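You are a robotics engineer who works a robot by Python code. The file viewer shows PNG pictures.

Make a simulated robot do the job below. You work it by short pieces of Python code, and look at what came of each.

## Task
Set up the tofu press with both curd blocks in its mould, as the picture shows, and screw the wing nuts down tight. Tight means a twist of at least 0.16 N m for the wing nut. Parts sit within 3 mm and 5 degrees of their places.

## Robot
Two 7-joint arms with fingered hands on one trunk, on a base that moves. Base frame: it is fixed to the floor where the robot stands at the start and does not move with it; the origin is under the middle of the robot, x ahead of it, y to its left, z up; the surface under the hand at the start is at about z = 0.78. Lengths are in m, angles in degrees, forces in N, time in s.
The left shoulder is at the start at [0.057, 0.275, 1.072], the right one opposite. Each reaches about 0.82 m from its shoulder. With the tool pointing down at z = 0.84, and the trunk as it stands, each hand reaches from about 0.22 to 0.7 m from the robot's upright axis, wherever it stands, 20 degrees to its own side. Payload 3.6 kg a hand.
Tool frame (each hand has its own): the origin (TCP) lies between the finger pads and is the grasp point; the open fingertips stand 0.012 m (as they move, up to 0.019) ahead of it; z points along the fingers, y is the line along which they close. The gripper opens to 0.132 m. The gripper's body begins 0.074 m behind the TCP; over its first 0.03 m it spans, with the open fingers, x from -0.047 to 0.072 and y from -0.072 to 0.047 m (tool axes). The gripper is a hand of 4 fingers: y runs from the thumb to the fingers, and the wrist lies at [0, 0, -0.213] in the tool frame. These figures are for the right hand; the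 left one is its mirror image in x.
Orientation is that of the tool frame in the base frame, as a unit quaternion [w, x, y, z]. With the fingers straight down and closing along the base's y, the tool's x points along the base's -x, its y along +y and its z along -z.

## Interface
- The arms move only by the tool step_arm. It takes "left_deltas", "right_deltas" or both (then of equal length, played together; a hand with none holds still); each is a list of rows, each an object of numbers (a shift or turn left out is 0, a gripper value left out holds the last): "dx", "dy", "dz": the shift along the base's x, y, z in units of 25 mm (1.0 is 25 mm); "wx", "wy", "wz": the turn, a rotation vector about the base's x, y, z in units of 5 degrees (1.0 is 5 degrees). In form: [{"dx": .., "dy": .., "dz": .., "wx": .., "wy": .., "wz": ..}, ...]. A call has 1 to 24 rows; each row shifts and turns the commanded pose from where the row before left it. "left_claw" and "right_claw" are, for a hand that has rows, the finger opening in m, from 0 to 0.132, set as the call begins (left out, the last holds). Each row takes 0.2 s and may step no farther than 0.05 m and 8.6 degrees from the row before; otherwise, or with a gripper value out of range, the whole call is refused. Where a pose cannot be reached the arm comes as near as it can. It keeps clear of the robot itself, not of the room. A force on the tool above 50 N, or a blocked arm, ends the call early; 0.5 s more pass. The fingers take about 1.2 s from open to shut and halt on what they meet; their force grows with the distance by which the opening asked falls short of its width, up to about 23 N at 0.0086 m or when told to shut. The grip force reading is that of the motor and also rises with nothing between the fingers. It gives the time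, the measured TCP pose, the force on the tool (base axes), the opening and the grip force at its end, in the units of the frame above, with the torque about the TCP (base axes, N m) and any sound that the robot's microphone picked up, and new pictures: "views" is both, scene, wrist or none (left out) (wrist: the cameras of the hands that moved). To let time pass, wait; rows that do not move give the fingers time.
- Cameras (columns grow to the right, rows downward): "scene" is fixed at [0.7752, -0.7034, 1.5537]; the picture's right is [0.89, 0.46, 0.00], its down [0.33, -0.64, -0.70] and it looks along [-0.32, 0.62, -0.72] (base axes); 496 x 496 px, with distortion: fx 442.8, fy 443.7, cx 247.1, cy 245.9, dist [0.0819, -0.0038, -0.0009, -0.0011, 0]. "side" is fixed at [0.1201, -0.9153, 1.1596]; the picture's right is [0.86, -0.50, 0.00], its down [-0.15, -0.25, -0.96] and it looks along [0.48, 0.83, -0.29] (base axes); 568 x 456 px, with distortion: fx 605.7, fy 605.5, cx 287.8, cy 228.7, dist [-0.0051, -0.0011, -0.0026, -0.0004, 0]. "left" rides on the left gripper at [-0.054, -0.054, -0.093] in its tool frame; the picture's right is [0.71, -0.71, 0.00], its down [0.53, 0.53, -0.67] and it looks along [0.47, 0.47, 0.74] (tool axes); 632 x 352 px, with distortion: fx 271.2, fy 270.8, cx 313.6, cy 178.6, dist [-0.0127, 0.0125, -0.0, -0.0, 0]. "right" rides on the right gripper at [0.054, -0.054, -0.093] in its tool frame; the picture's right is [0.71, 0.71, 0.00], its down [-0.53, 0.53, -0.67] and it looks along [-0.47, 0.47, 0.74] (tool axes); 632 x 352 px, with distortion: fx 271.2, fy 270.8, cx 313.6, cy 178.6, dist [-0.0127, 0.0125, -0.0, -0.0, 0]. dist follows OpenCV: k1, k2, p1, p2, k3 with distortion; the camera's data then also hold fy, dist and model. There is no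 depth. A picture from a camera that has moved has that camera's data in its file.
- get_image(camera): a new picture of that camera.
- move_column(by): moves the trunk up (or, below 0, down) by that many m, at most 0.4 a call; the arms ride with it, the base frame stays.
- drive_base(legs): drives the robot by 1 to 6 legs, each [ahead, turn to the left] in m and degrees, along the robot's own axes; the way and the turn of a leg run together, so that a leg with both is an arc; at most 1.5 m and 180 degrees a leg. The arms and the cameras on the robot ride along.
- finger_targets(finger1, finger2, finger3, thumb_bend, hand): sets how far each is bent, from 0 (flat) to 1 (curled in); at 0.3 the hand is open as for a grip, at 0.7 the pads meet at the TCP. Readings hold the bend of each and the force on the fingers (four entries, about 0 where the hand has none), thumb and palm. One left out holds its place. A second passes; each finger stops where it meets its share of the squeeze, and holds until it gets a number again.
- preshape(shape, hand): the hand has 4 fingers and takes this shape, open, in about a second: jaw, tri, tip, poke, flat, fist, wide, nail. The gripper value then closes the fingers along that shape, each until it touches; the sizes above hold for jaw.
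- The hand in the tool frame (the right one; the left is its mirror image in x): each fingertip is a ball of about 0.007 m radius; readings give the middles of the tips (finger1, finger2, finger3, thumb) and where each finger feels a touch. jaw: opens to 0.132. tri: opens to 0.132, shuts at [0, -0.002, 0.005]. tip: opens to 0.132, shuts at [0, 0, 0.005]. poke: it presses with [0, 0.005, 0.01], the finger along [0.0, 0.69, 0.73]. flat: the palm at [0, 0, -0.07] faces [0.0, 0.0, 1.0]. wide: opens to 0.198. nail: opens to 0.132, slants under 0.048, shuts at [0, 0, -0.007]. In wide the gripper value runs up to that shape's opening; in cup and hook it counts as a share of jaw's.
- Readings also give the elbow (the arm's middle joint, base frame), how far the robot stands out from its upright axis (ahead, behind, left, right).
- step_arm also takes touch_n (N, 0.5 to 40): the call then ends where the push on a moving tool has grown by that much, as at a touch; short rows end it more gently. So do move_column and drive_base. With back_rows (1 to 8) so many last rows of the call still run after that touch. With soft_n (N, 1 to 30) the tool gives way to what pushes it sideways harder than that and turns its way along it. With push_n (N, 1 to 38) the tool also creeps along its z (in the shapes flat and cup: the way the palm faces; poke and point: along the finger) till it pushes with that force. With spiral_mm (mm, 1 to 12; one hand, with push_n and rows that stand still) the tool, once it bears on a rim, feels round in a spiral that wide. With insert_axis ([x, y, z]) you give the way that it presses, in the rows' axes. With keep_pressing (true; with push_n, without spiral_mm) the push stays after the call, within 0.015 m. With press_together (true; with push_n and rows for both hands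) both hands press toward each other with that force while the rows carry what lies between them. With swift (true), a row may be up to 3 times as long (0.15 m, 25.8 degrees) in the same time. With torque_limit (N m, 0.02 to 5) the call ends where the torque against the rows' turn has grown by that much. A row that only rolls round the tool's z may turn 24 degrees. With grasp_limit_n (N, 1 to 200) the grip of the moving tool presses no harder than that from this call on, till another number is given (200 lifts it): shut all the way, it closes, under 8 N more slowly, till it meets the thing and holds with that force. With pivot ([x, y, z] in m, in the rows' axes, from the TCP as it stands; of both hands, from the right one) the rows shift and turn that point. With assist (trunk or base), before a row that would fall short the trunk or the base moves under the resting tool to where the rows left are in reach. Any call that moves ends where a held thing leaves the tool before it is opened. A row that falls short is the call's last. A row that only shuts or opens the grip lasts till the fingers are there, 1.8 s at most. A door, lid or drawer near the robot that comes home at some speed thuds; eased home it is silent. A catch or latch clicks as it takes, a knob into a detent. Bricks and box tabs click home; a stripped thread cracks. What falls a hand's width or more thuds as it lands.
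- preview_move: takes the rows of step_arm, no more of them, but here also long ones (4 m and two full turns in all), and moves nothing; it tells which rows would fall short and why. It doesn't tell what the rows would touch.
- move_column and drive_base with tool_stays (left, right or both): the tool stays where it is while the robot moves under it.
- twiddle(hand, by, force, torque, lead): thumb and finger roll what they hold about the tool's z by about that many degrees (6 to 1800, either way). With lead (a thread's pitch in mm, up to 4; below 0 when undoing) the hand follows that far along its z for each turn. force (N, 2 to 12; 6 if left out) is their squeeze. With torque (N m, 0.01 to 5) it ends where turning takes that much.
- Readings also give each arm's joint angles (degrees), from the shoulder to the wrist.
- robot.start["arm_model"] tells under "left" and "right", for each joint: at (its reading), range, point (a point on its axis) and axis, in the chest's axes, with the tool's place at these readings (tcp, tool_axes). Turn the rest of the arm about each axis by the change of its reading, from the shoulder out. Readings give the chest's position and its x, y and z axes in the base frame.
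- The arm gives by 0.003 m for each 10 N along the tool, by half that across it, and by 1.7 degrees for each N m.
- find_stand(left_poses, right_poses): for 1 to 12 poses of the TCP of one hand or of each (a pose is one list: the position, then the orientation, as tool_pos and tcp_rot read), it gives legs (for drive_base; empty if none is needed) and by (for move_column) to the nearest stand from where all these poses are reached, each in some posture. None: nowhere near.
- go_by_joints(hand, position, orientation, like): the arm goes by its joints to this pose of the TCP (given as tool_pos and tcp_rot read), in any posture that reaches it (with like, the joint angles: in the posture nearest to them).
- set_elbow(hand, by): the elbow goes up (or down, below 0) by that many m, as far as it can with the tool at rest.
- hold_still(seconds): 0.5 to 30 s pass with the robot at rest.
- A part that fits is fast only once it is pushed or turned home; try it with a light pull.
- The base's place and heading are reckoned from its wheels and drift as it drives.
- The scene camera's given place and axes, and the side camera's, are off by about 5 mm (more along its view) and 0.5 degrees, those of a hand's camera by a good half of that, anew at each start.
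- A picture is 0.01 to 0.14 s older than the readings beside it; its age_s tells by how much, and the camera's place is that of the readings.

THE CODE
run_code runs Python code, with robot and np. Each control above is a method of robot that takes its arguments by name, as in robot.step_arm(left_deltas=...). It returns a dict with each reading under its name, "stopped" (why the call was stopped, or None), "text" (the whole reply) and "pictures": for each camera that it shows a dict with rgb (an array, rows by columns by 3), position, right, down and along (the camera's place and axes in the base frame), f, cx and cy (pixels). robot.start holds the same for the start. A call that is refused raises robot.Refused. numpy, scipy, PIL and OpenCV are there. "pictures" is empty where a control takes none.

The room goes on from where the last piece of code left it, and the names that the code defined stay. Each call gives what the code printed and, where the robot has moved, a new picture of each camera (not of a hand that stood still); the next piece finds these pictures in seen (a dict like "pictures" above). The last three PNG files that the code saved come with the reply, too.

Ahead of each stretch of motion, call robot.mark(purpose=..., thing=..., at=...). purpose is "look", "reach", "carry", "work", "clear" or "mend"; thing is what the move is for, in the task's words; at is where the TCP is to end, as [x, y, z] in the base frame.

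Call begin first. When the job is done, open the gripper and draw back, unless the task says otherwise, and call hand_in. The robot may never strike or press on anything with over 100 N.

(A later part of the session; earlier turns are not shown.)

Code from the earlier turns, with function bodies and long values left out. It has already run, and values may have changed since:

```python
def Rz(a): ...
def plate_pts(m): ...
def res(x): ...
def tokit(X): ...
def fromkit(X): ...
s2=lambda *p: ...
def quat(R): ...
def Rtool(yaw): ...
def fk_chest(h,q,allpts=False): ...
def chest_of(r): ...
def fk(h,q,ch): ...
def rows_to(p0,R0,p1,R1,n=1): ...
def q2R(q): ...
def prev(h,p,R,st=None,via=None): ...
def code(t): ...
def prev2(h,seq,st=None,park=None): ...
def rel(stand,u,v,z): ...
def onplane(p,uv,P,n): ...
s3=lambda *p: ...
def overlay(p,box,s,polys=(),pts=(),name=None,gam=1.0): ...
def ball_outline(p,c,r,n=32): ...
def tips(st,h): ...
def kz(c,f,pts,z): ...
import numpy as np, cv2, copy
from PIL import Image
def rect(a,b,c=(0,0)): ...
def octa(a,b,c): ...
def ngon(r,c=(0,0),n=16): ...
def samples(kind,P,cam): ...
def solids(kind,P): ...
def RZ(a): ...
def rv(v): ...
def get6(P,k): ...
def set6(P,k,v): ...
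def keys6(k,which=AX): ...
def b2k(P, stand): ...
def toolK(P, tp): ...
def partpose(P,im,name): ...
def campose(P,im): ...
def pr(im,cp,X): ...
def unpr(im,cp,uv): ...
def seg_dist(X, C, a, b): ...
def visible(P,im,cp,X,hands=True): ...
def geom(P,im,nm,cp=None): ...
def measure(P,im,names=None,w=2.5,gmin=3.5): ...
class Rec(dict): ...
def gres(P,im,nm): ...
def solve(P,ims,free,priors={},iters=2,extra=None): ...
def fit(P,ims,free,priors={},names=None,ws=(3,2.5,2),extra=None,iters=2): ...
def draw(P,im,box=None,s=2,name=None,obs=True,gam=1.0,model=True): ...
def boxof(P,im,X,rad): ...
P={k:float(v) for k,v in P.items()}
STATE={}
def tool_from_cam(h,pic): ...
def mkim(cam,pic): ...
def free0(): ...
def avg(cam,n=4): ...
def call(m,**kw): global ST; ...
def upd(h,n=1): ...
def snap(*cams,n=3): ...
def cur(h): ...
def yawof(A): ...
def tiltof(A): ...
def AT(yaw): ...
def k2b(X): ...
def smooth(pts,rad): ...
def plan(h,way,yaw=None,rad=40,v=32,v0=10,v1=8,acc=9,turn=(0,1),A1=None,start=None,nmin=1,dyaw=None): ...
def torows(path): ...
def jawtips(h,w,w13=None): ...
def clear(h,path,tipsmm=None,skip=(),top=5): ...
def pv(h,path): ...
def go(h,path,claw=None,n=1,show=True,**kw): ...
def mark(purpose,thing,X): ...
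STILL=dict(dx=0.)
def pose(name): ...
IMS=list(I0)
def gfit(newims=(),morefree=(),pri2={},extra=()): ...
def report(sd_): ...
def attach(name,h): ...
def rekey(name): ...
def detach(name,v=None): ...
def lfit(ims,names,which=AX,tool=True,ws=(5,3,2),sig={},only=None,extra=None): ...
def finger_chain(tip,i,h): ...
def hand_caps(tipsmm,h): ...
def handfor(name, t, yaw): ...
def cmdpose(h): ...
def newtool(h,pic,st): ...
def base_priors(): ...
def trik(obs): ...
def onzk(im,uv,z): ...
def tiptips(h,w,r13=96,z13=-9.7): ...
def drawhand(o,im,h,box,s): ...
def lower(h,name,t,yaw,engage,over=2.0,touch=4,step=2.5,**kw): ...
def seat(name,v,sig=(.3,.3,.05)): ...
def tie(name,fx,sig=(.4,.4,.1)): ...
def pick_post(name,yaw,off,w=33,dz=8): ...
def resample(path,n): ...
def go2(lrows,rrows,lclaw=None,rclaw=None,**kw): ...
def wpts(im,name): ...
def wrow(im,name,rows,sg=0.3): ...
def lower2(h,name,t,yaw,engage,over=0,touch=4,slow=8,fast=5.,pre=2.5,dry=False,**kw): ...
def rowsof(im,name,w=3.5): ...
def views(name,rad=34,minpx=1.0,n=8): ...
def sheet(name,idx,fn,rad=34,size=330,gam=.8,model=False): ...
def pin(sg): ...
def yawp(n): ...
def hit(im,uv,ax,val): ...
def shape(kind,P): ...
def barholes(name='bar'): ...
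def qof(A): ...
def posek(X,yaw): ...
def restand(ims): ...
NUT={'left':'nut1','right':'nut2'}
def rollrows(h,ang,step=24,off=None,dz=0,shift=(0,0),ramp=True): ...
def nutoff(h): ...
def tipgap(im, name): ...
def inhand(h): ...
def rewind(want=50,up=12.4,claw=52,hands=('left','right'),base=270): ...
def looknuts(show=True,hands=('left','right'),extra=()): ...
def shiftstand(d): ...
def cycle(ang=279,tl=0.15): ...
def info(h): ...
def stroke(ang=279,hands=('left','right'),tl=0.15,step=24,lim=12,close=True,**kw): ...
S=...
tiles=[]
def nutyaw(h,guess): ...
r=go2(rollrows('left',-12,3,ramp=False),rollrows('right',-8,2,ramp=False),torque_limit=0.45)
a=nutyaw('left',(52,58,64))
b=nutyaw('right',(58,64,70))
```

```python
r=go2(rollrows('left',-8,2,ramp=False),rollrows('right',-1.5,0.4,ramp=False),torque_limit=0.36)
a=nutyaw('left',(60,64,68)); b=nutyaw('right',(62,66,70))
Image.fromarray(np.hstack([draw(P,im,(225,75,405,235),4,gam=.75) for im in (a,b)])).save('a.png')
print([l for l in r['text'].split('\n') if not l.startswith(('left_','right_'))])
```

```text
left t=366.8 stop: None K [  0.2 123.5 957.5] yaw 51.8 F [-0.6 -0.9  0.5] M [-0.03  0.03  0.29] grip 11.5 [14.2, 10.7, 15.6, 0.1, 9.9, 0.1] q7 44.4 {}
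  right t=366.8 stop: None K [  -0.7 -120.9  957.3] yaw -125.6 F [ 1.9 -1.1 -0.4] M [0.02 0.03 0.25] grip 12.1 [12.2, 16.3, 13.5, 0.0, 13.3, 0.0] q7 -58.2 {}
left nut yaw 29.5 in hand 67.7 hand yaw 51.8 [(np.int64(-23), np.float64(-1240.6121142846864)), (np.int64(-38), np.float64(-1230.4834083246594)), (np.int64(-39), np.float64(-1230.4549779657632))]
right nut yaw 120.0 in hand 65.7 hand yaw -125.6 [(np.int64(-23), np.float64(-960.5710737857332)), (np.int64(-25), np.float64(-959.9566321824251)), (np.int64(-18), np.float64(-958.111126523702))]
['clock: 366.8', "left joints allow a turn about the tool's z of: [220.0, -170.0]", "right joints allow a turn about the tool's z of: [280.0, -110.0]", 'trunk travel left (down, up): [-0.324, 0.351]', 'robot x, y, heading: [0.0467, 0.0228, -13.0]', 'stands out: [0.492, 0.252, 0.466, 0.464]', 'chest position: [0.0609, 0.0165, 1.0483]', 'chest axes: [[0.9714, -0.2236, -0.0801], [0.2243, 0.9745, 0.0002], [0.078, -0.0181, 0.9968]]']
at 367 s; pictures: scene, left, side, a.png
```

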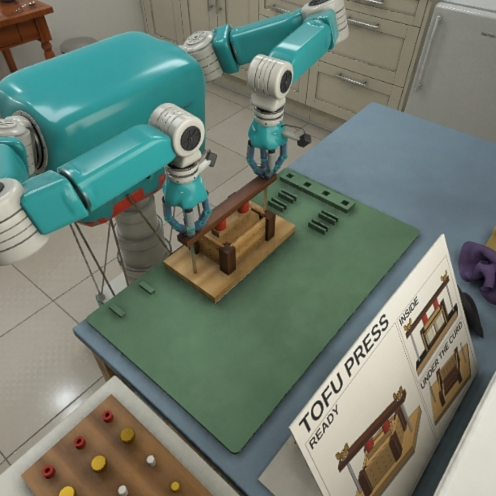

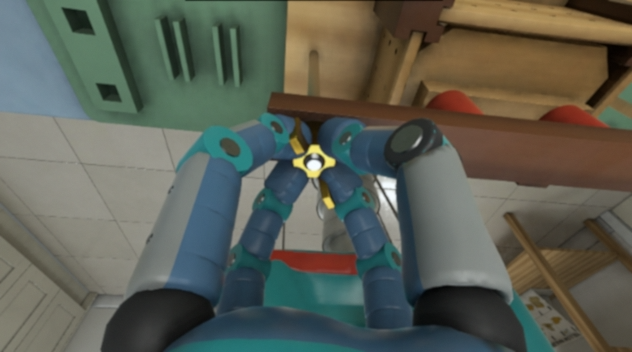

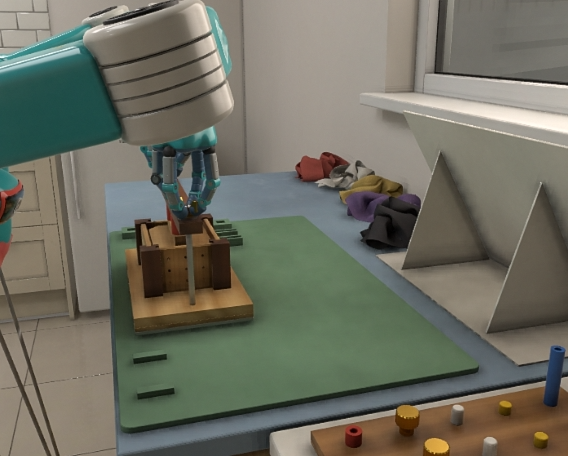

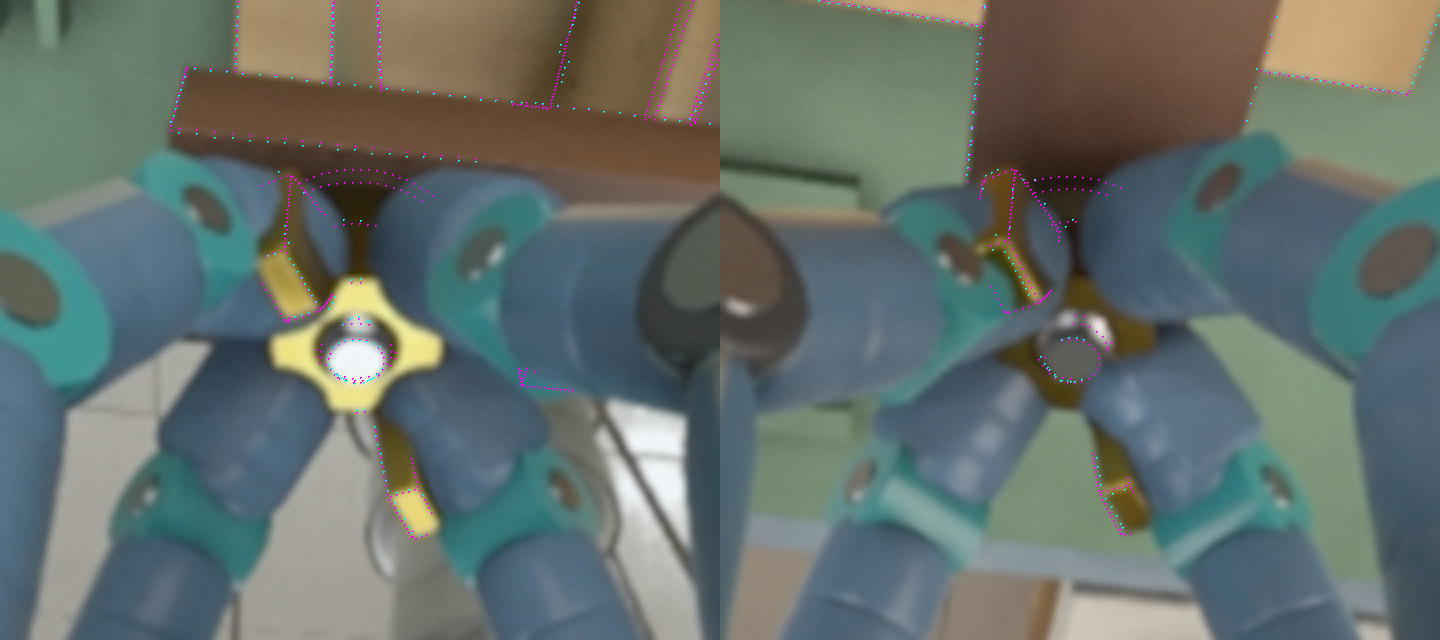

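```python
Tl,Al=cur('left'); Tr,Ar=cur('right')
mark('clear','wing nuts',Tr+[0,0,32])
pl=plan('left',[Tl+[0,0,32]],A1=Al,v0=4,v1=14); prr=plan('right',[Tr+[0,0,32]],A1=Ar,v0=4,v1=14)
r=go2([STILL]+torows(pl),[STILL]+torows(prr),lclaw=52,rclaw=52)
ims=looknuts()
for n in ('wash1','wash2','bar','foll','red1','red2'): detach(n,get6(P,STATE[n][0]))
ims=snap('left','right','scene','side',n=5)
lfit(ims,['bar'],ws=(2,1.5)); lfit(ims,['wash1','wash2','foll','red1','red2'],which=('x','y','z'),ws=(2,1.5),sig={'x':.6,'y':.6,'z':1.5})
draw(P,ims[3],boxof(P,ims[3],np.array([0,-122,950.]),30),18,'c.png',gam=.6,obs=False)
Image.fromarray(np.hstack([draw(P,im,(265,80,365,185),7,gam=.65,obs=False) for im in ims[:2]])).save('a.png')
draw(P,ims[2],boxof(P,ims[2],np.array([0,0,900.]),180),5,'b.png',gam=.7,obs=False)
```

```text
left t=369.2 stop: None K [  0.9 123.4 989.4] yaw 51.4 F [-0.6  0.7 -0.2] M [-0.01 -0.01 -0.01] grip 0.1 [0.1, 0.0, 0.0, 0.0, 0.0, 0.1] q7 42.7 {}
  right t=369.2 stop: None K [  -1.8 -121.3  988.8] yaw -126.1 F [ 0.4 -0.  -0.6] M [0.03 0.01 0.01] grip 0.0 [0.0, 0.0, 0.0, 0.1, 0.1, 0.0] q7 -58.7 {}
nut1 par [    0.     122.     945.57     0.       0.   -1230.06] sd [0.   0.   0.16 0.   0.   0.21] | K [  0.   122.   945.57] tilt [-0.  0.] yaw -150.06 nobs [116, 0, 8, 8]
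nut2 par [   0.   -122.    945.19    0.      0.   -958.71] sd [0.   0.   0.2  0.   0.   0.25] | K [   0.   -122.    945.19] tilt [-0.  0.] yaw 121.29 nobs [0, 110, 2, 12]
 tool corr [array([-0.24, -0.77,  0.07, -0.01,  0.  , -0.01]), array([ 1.24, -1.06,  0.3 , -0.03, -0.04, -0.02])] med 0.21 1241
left hand-stud [ 0.6  0.6 43.9] in hand 68.5
right hand-stud [-0.5 -0.3 43.9] in hand 67.4
bar par [  0.51  -0.48 925.14   0.05   0.67   0.  ] sd [0.09 0.08 0.14 0.07 0.38 0.04] | K [  0.51  -0.48 925.14] tilt [0.05 0.67] yaw 0.00 nobs [193, 105, 125, 60]
 tool corr [array([-0.16, -0.69,  0.1 , -0.02,  0.01, -0.03]), array([ 1.12, -1.02,  0.27, -0.03, -0.06, -0.02])] med 0.18 1390
wash1 par [ -0.11 122.17 942.05   0.     0.     0.  ] sd [0.38 0.12 0.71 0.   0.   0.  ] | K [ -0.11 122.17 942.05] tilt [-0.  0.] yaw 0.00 nobs [27, 0, 0, 0]
wash2 par [  -0.78 -122.56  941.43    0.      0.      0.  ] sd [0.15 0.35 0.64 0.   0.   0.  ] | K [  -0.78 -122.56  941.43] tilt [-0.  0.] yaw 0.00 nobs [0, 25, 0, 1]
foll par [  0.36   0.72 869.79   0.     0.    -0.41] sd [0.1  0.15 0.19 0.   0.   0.  ] | K [  0.36   0.72 869.79] tilt [-0.  0.] yaw -0.41 nobs [149, 0, 37, 3]
red1 par [  0.73  38.54 895.24   0.     0.     0.  ] sd [0.15 0.26 0.39 0.   0.   0.  ] | K [  0.73  38.54 895.24] tilt [-0.  0.] yaw 0.00 nobs [14, 0, 6, 5]
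red2 par [ -0.28 -36.88 895.23   0.     0.    -0.  ] sd [0.12 0.23 0.22 0.   0.   0.  ] | K [ -0.28 -36.88 895.23] tilt [-0.  0.] yaw -0.00 nobs [23, 0, 7, 6]
 tool corr [array([-0.28, -0.66, -0.05, -0.02,  0.01, -0.03]), array([ 1.17, -1.06,  0.22, -0.02, -0.04, -0.02])] med 0.16 1272
at 369 s; pictures: scene, right, left, side, c.png, a.png, b.png
```

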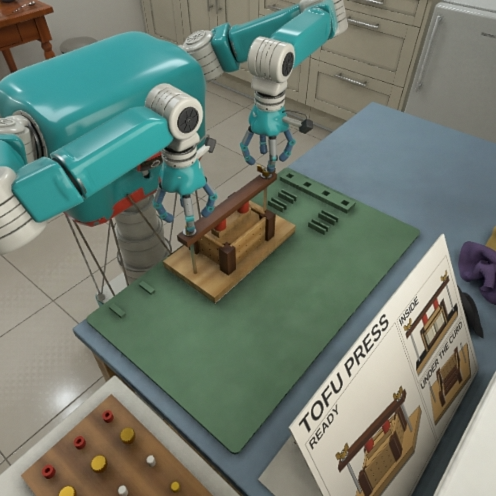

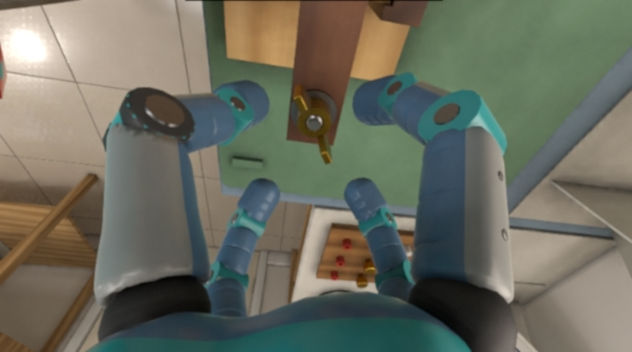

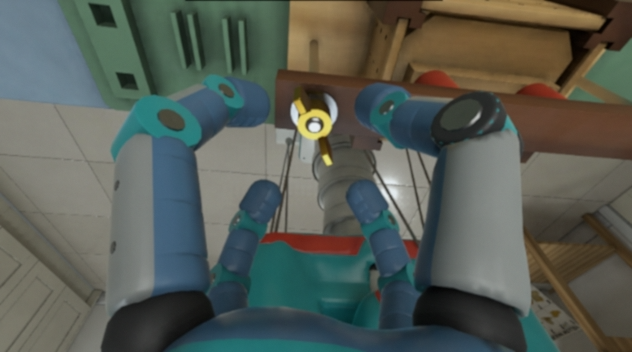

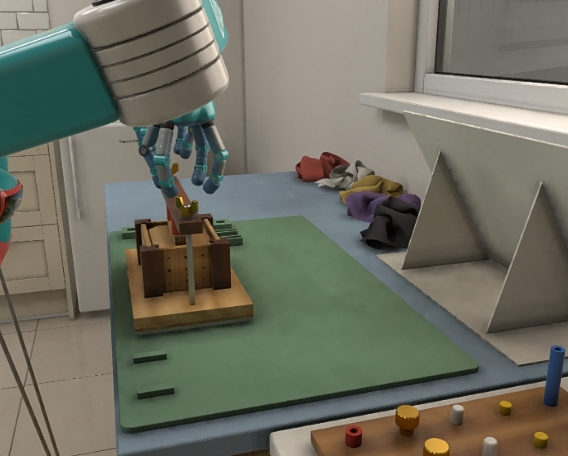

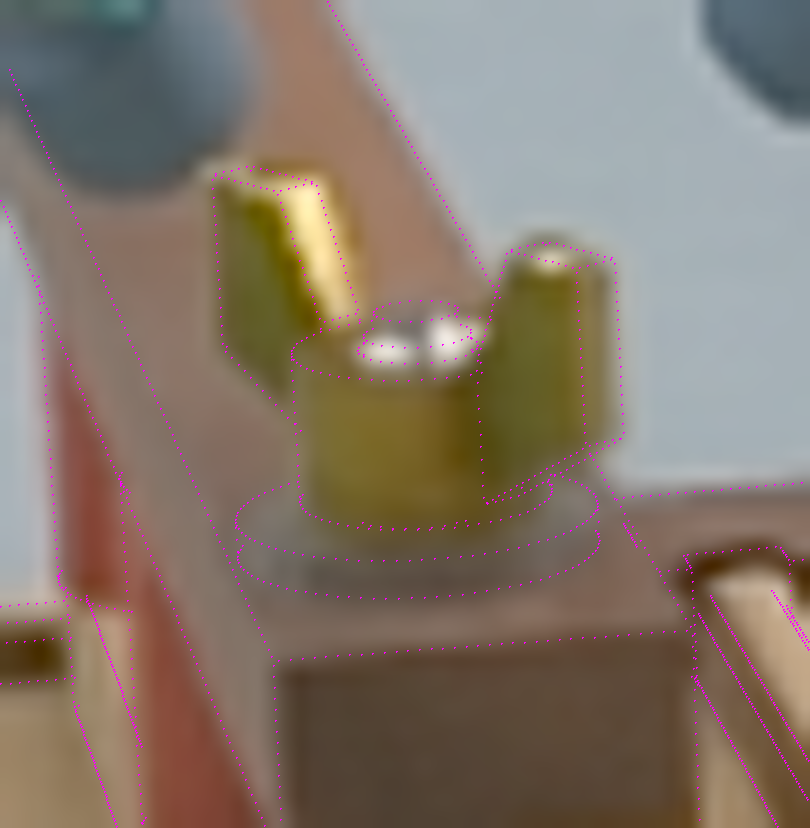

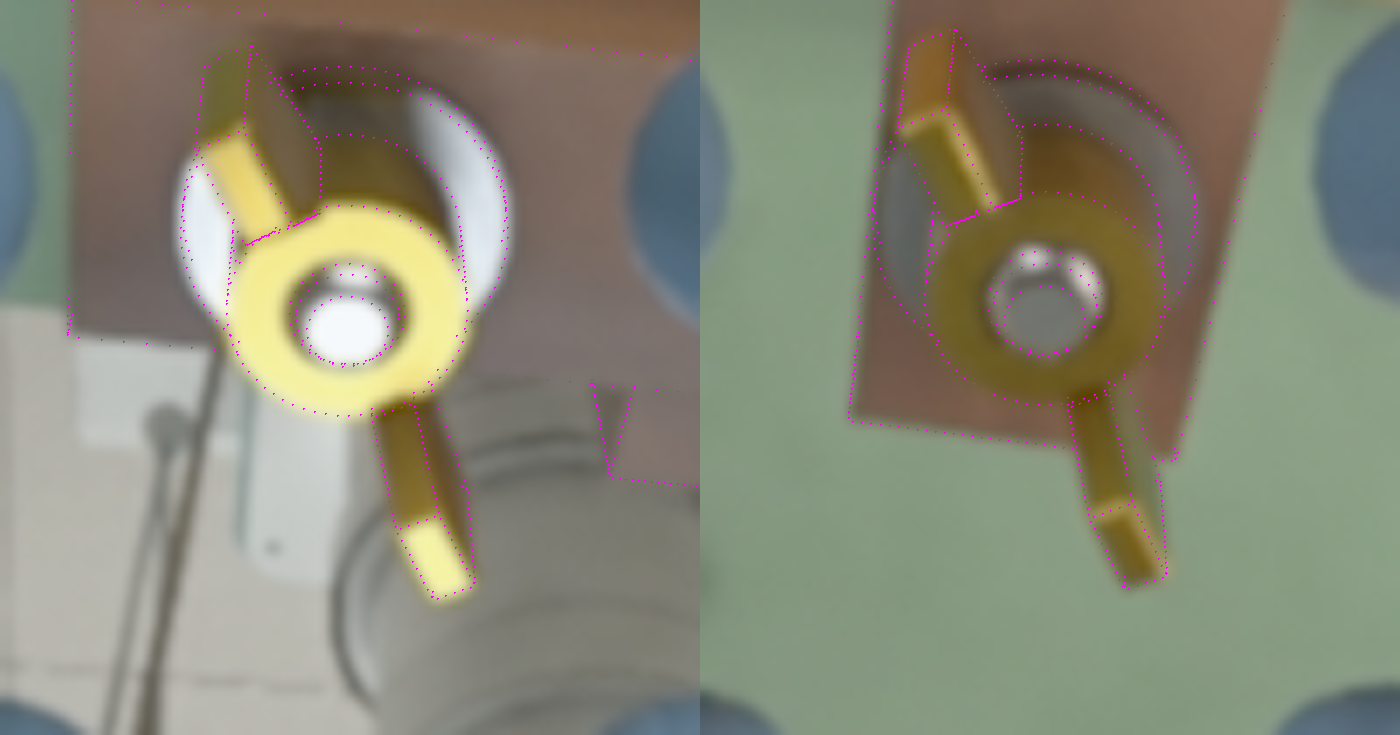

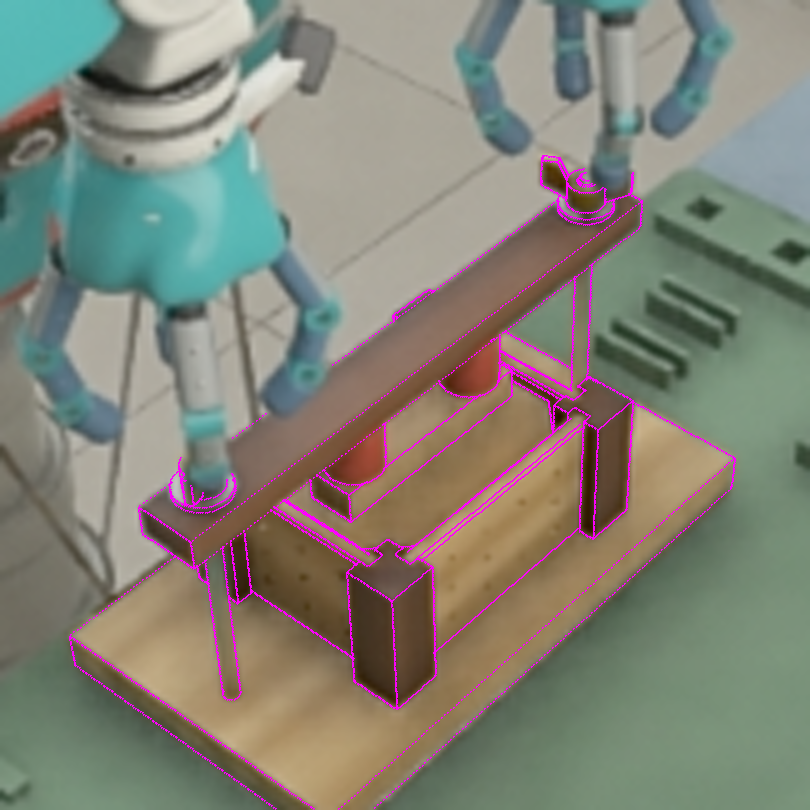

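```python
print(cur('left')); print(cur('right'))
```

```text
(array([  0.5732, 122.7444, 989.3971]), array([[-0.624 , -0.7814, -0.0041],
       [-0.7814,  0.624 ,  0.0015],
       [ 0.0014,  0.0042, -1.    ]]))
(array([  -0.5881, -122.3229,  989.0147]), array([[ 0.589 ,  0.8081, -0.0055],
       [ 0.8081, -0.589 ,  0.0018],
       [-0.0018, -0.0055, -1.    ]]))
at 369 s; pictures: none, as the robot has not moved
```

```python
Tl,Al=cur('left'); Tr,Ar=cur('right')
pl=plan('left',[np.array([Tl[0],Tl[1]+5,1020.]),np.array([0,225,1040.])],A1=Al,rad=20)
pr=plan('right',[np.array([Tr[0],Tr[1]-5,1020.]),np.array([0,-225,1040.])],A1=Ar,rad=20)
for h,p in (('left',pl),('right',pr)):
    print(len(p)); 
    for x in p: print(np.round(x[0],1))
    print(pv(h,p))
    try: print(clear(h,p))
    except Exception as e: print(e)
```

```text
7
[  0.6 122.7 989.4]
[   0.6  125.1 1003.1]
[   0.5  137.8 1020.6]
[   0.3  166.4 1027.9]
[   0.2  193.9 1033.6]
[   0.1  213.6 1037.6]
[   0.  225. 1040.]
  preview: every row is in reach
None
  rows 6 clearance: [(14.5, 'nut11', 'f3', 'row 0.0'), (32.3, 'plate10', 'f4', 'row 0.0'), (38.2, 'bar', 'f3', 'row 0.0'), (38.2, 'wash1', 'f3', 'row 0.0'), (70.1, 'red1', 'f3', 'row 0.0')]
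14.5
7
[  -0.6 -122.3  989. ]
[  -0.6 -124.6 1002.8]
[  -0.5 -137.2 1020.5]
[  -0.4 -166.  1027.9]
[  -0.2 -193.7 1033.6]
[  -0.1 -213.5 1037.6]
[   0. -225. 1040.]
  preview: every row is in reach
None
  rows 6 clearance: [(13.0, 'nut22', 'f2', 'row 0.0'), (31.3, 'plate9', 'f2', 'row 0.0'), (37.1, 'wash2', 'f2', 'row 0.0'), (37.4, 'bar', 'f2', 'row 0.0'), (70.9, 'red2', 'f1', 'row 0.0')]
13.0
at 369 s; pictures: scene, side
```

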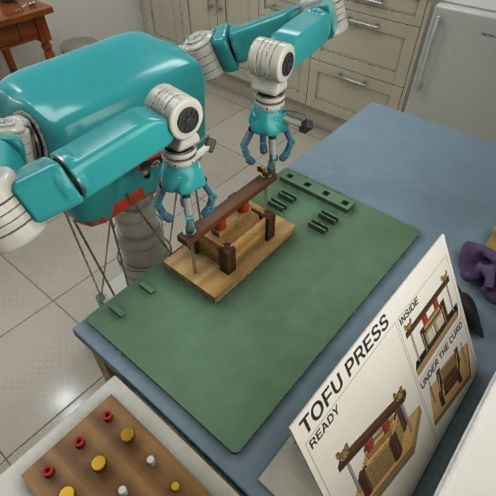

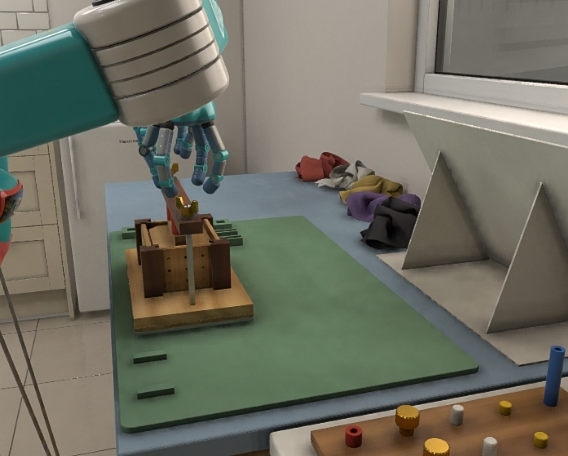

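```python
mark('clear','tofu press',np.array([0,-225,1040.]))
r=go2(torows(pl),torows(pr))
print(r['stopped']); print(r['text'][:1500])
```

```text
left t=371.0 stop: None K [  -1.2  224.3 1041.2] yaw 51.4 F [ 0.4 -0.2 -0.5] M [ 0.   -0.02  0.04] grip 0.0 [0.1, 0.0, 0.0, 0.0, 0.0, 0.1] q7 30.1 {}
  right t=371.0 stop: None K [  -0.4 -223.3 1040.8] yaw -126.1 F [-0.5  0.2  0.6] M [-0.01  0.03 -0.01] grip 0.0 [0.0, 0.1, 0.0, 0.0, 0.1, 0.0] q7 -71.1 {}
None
clock: 371.0
left_tool_pos: [0.4679, 0.1536, 1.042]
left_tcp_rot: [-0.001, -0.328, 0.945, 0.002]
left_wrist_force: [0.3, -0.3, -0.5]
left_wrist_torque: [0.0, -0.02, 0.04]
left_gripper_width: 0.0524
left_grip_force: 0.0
left_shape: jaw
left_bend: [0.54, 0.54, 0.54, 0.54]
left_finger forces: [0.1, 0.0, 0.0, 0.0, 0.0, 0.1]
left_fingertips: [[-0.033, -0.0011, 0.0051], [0.0001, 0.0331, 0.0051], [0.0336, -0.0001, 0.0056], [0.0006, -0.0319, 0.005]]
left_joint angles: [108.1, 71.4, -69.5, 113.5, -61.4, 99.2, 30.1]
left_elbow: [0.4019, 0.4306, 1.199]
right_tool_pos: [0.3669, -0.282, 1.0414]
right_tcp_rot: [-0.003, 0.937, 0.348, -0.002]
right_wrist_force: [-0.4, 0.3, 0.6]
right_wrist_torque: [0.0, 0.03, -0.01]
right_gripper_width: 0.0514
right_grip_force: 0.0
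right_shape: jaw
right_bend: [0.54, 0.54, 0.54, 0.54]
right_finger forces: [0.0, 0.1, 0.0, 0.0, 0.1, 0.0]
right_fingertips: [[0.0327, -0.0006, 0.0043], [0.0, 0.0332, 0.0072], [-0.0327, 0.0, 0.0055], [-0.0002, -0.033, 0.0044]]
right_joint angles: [99.6, 68.4, -58.0, 113.5, -64.0, 104.9, -71.1]
right_elbow: [0.203, -0.5084, 1.1683]
left joints allow a turn about the tool's z of: [210.0, -150.0]
right joints allow a turn about the tool's z of: [270.0, -100.0]
trunk travel left (down, up): [-0.324, 0.351]
robot x, y, heading: [0.0467, 0.0228, -13.0]
stands out: [0.491, 0.252, 0.543, 0.543]
chest position: [0.06, 0.0176, 1.0489]
chest axes: [[0.9715, -0.2236, -0.0786], [0.2243, 0.9745, 0.0], [0.0766, -0.0176, 0.9969]]
at 371 s; pictures: scene, right, left, side
```

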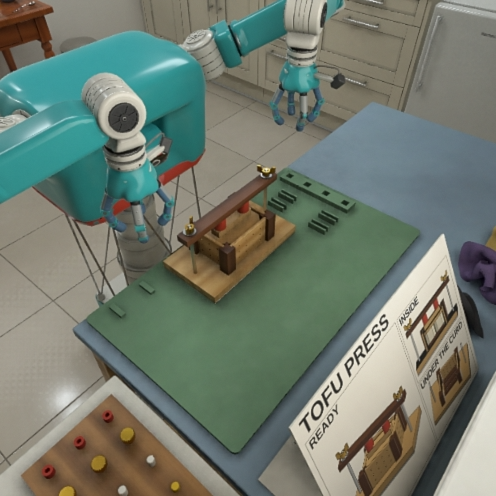

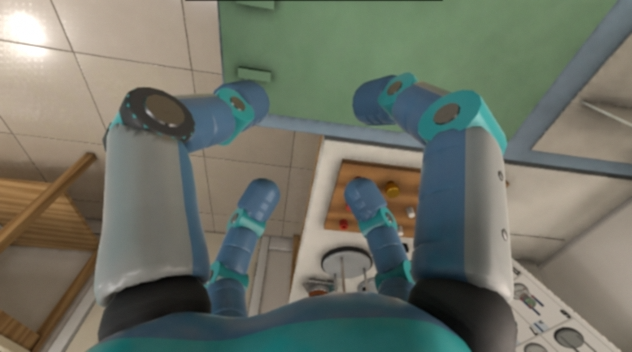

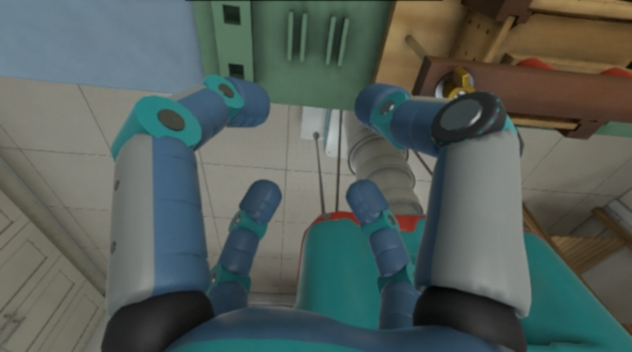

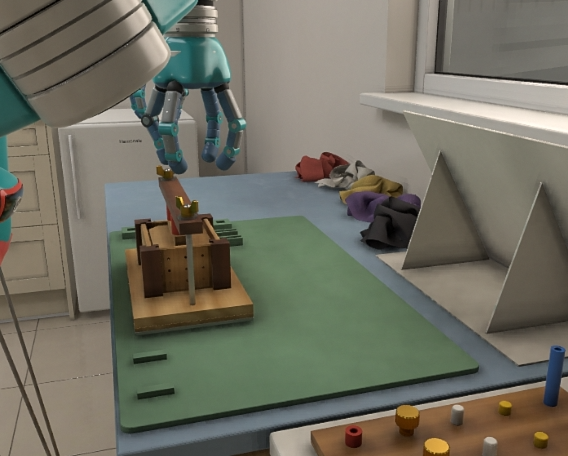

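```python
from PIL import Image
a=robot.get_image(camera='scene')['pictures']['scene']['rgb']
b=robot.get_image(camera='side')['pictures']['side']['rgb']
Image.fromarray(np.asarray(a,dtype=np.uint8)).crop((150,150,310,310)).resize((960,960),Image.LANCZOS).save('fin_scene.png')
Image.fromarray(np.asarray(a,dtype=np.uint8)).crop((280,230,496,496)).resize((864,1064),Image.LANCZOS).save('fin_card.png')
Image.fromarray(np.asarray(b,dtype=np.uint8)).crop((105,155,275,345)).resize((850,950),Image.LANCZOS).save('fin_side.png')
```

```text
at 371 s; pictures: fin_scene.png, fin_card.png, fin_side.png
```

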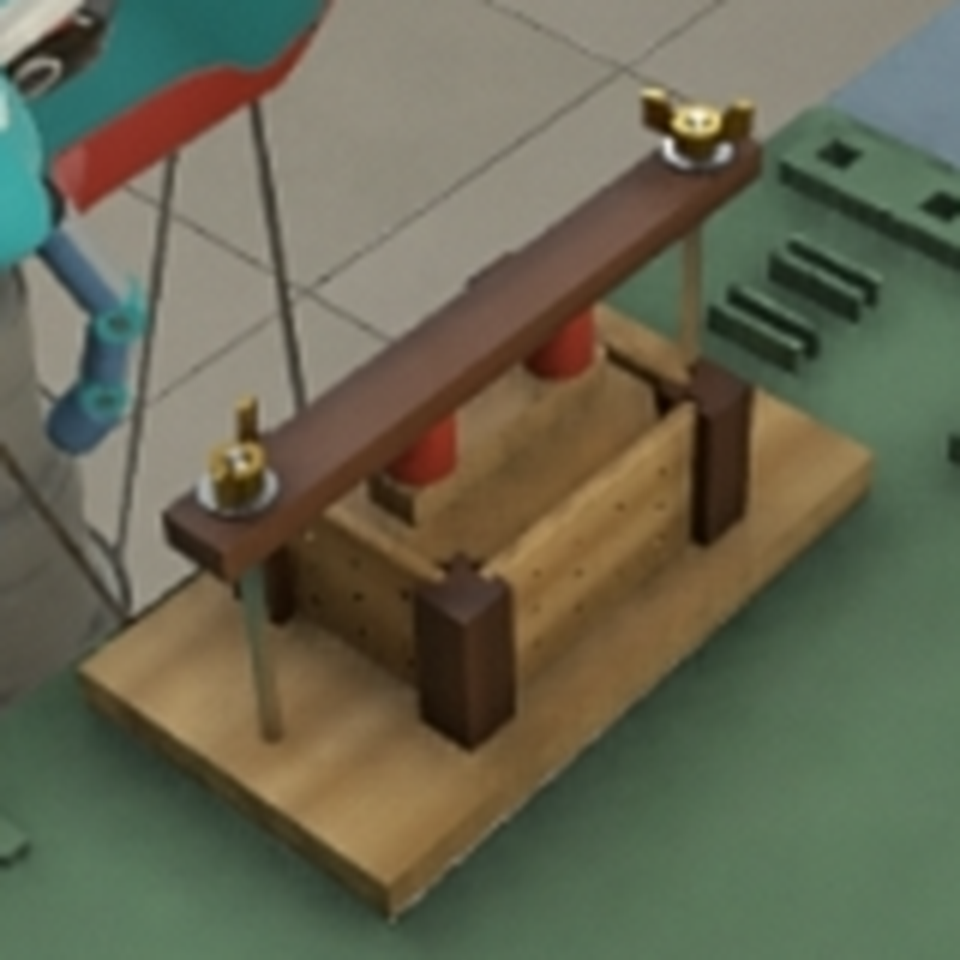

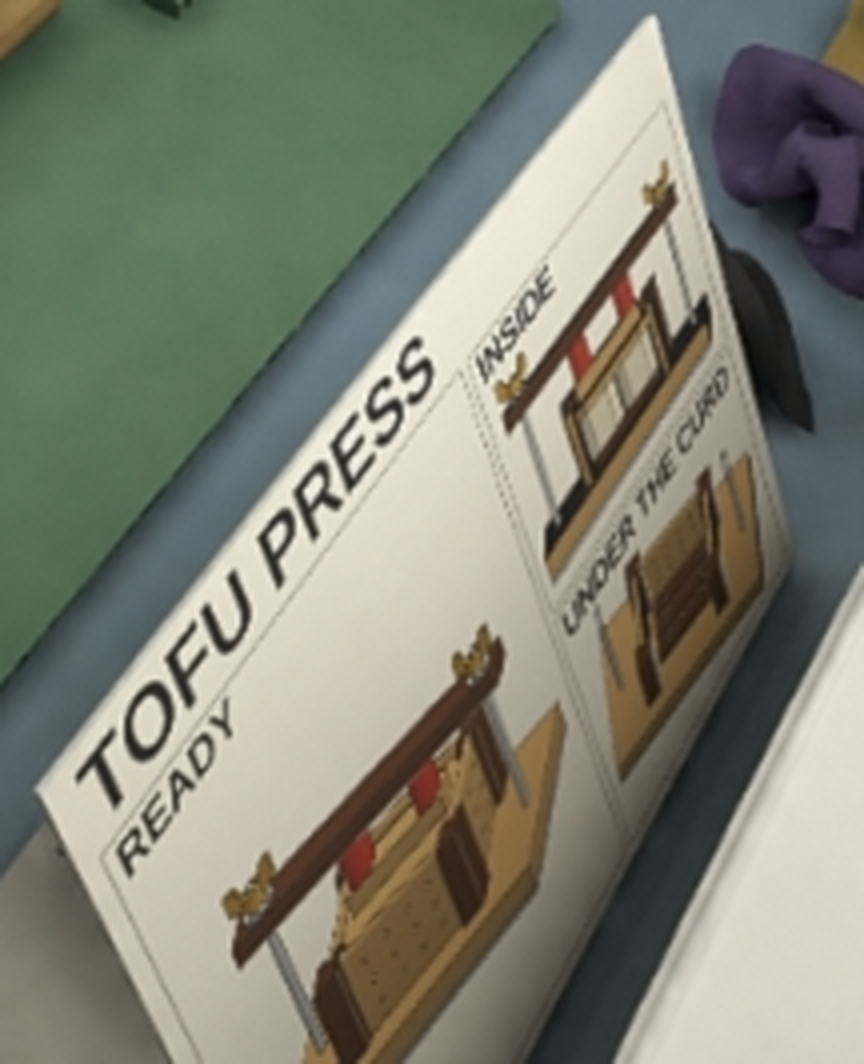

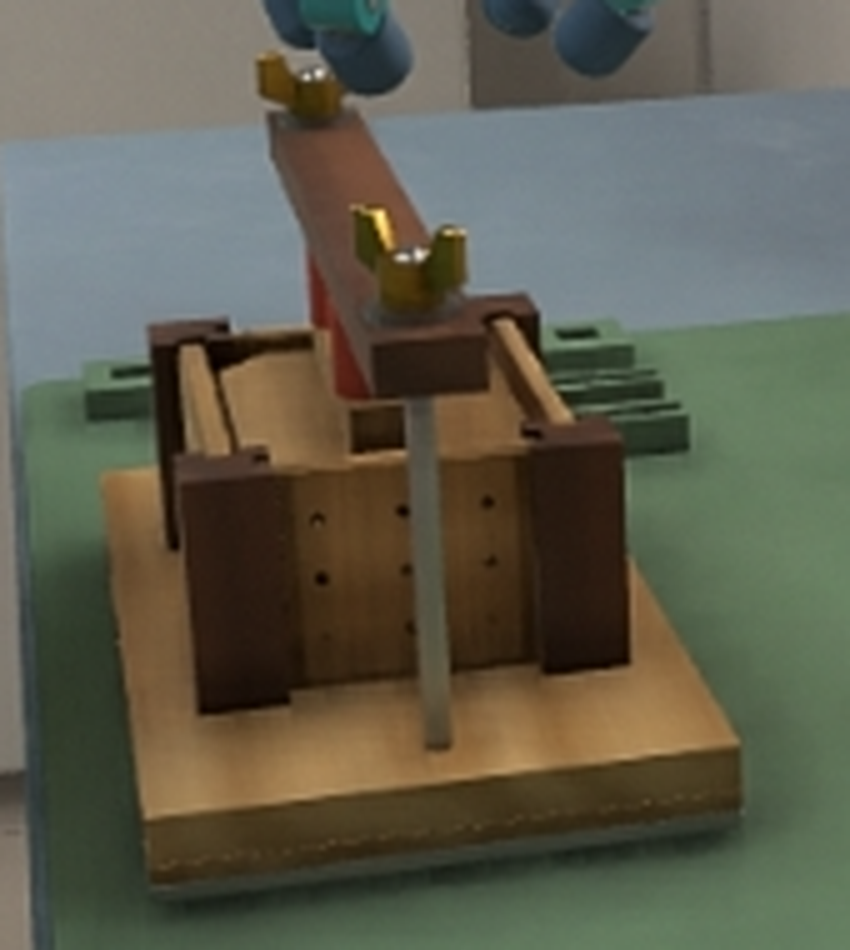

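Request:
hand_in()

```text
Handed in.
```

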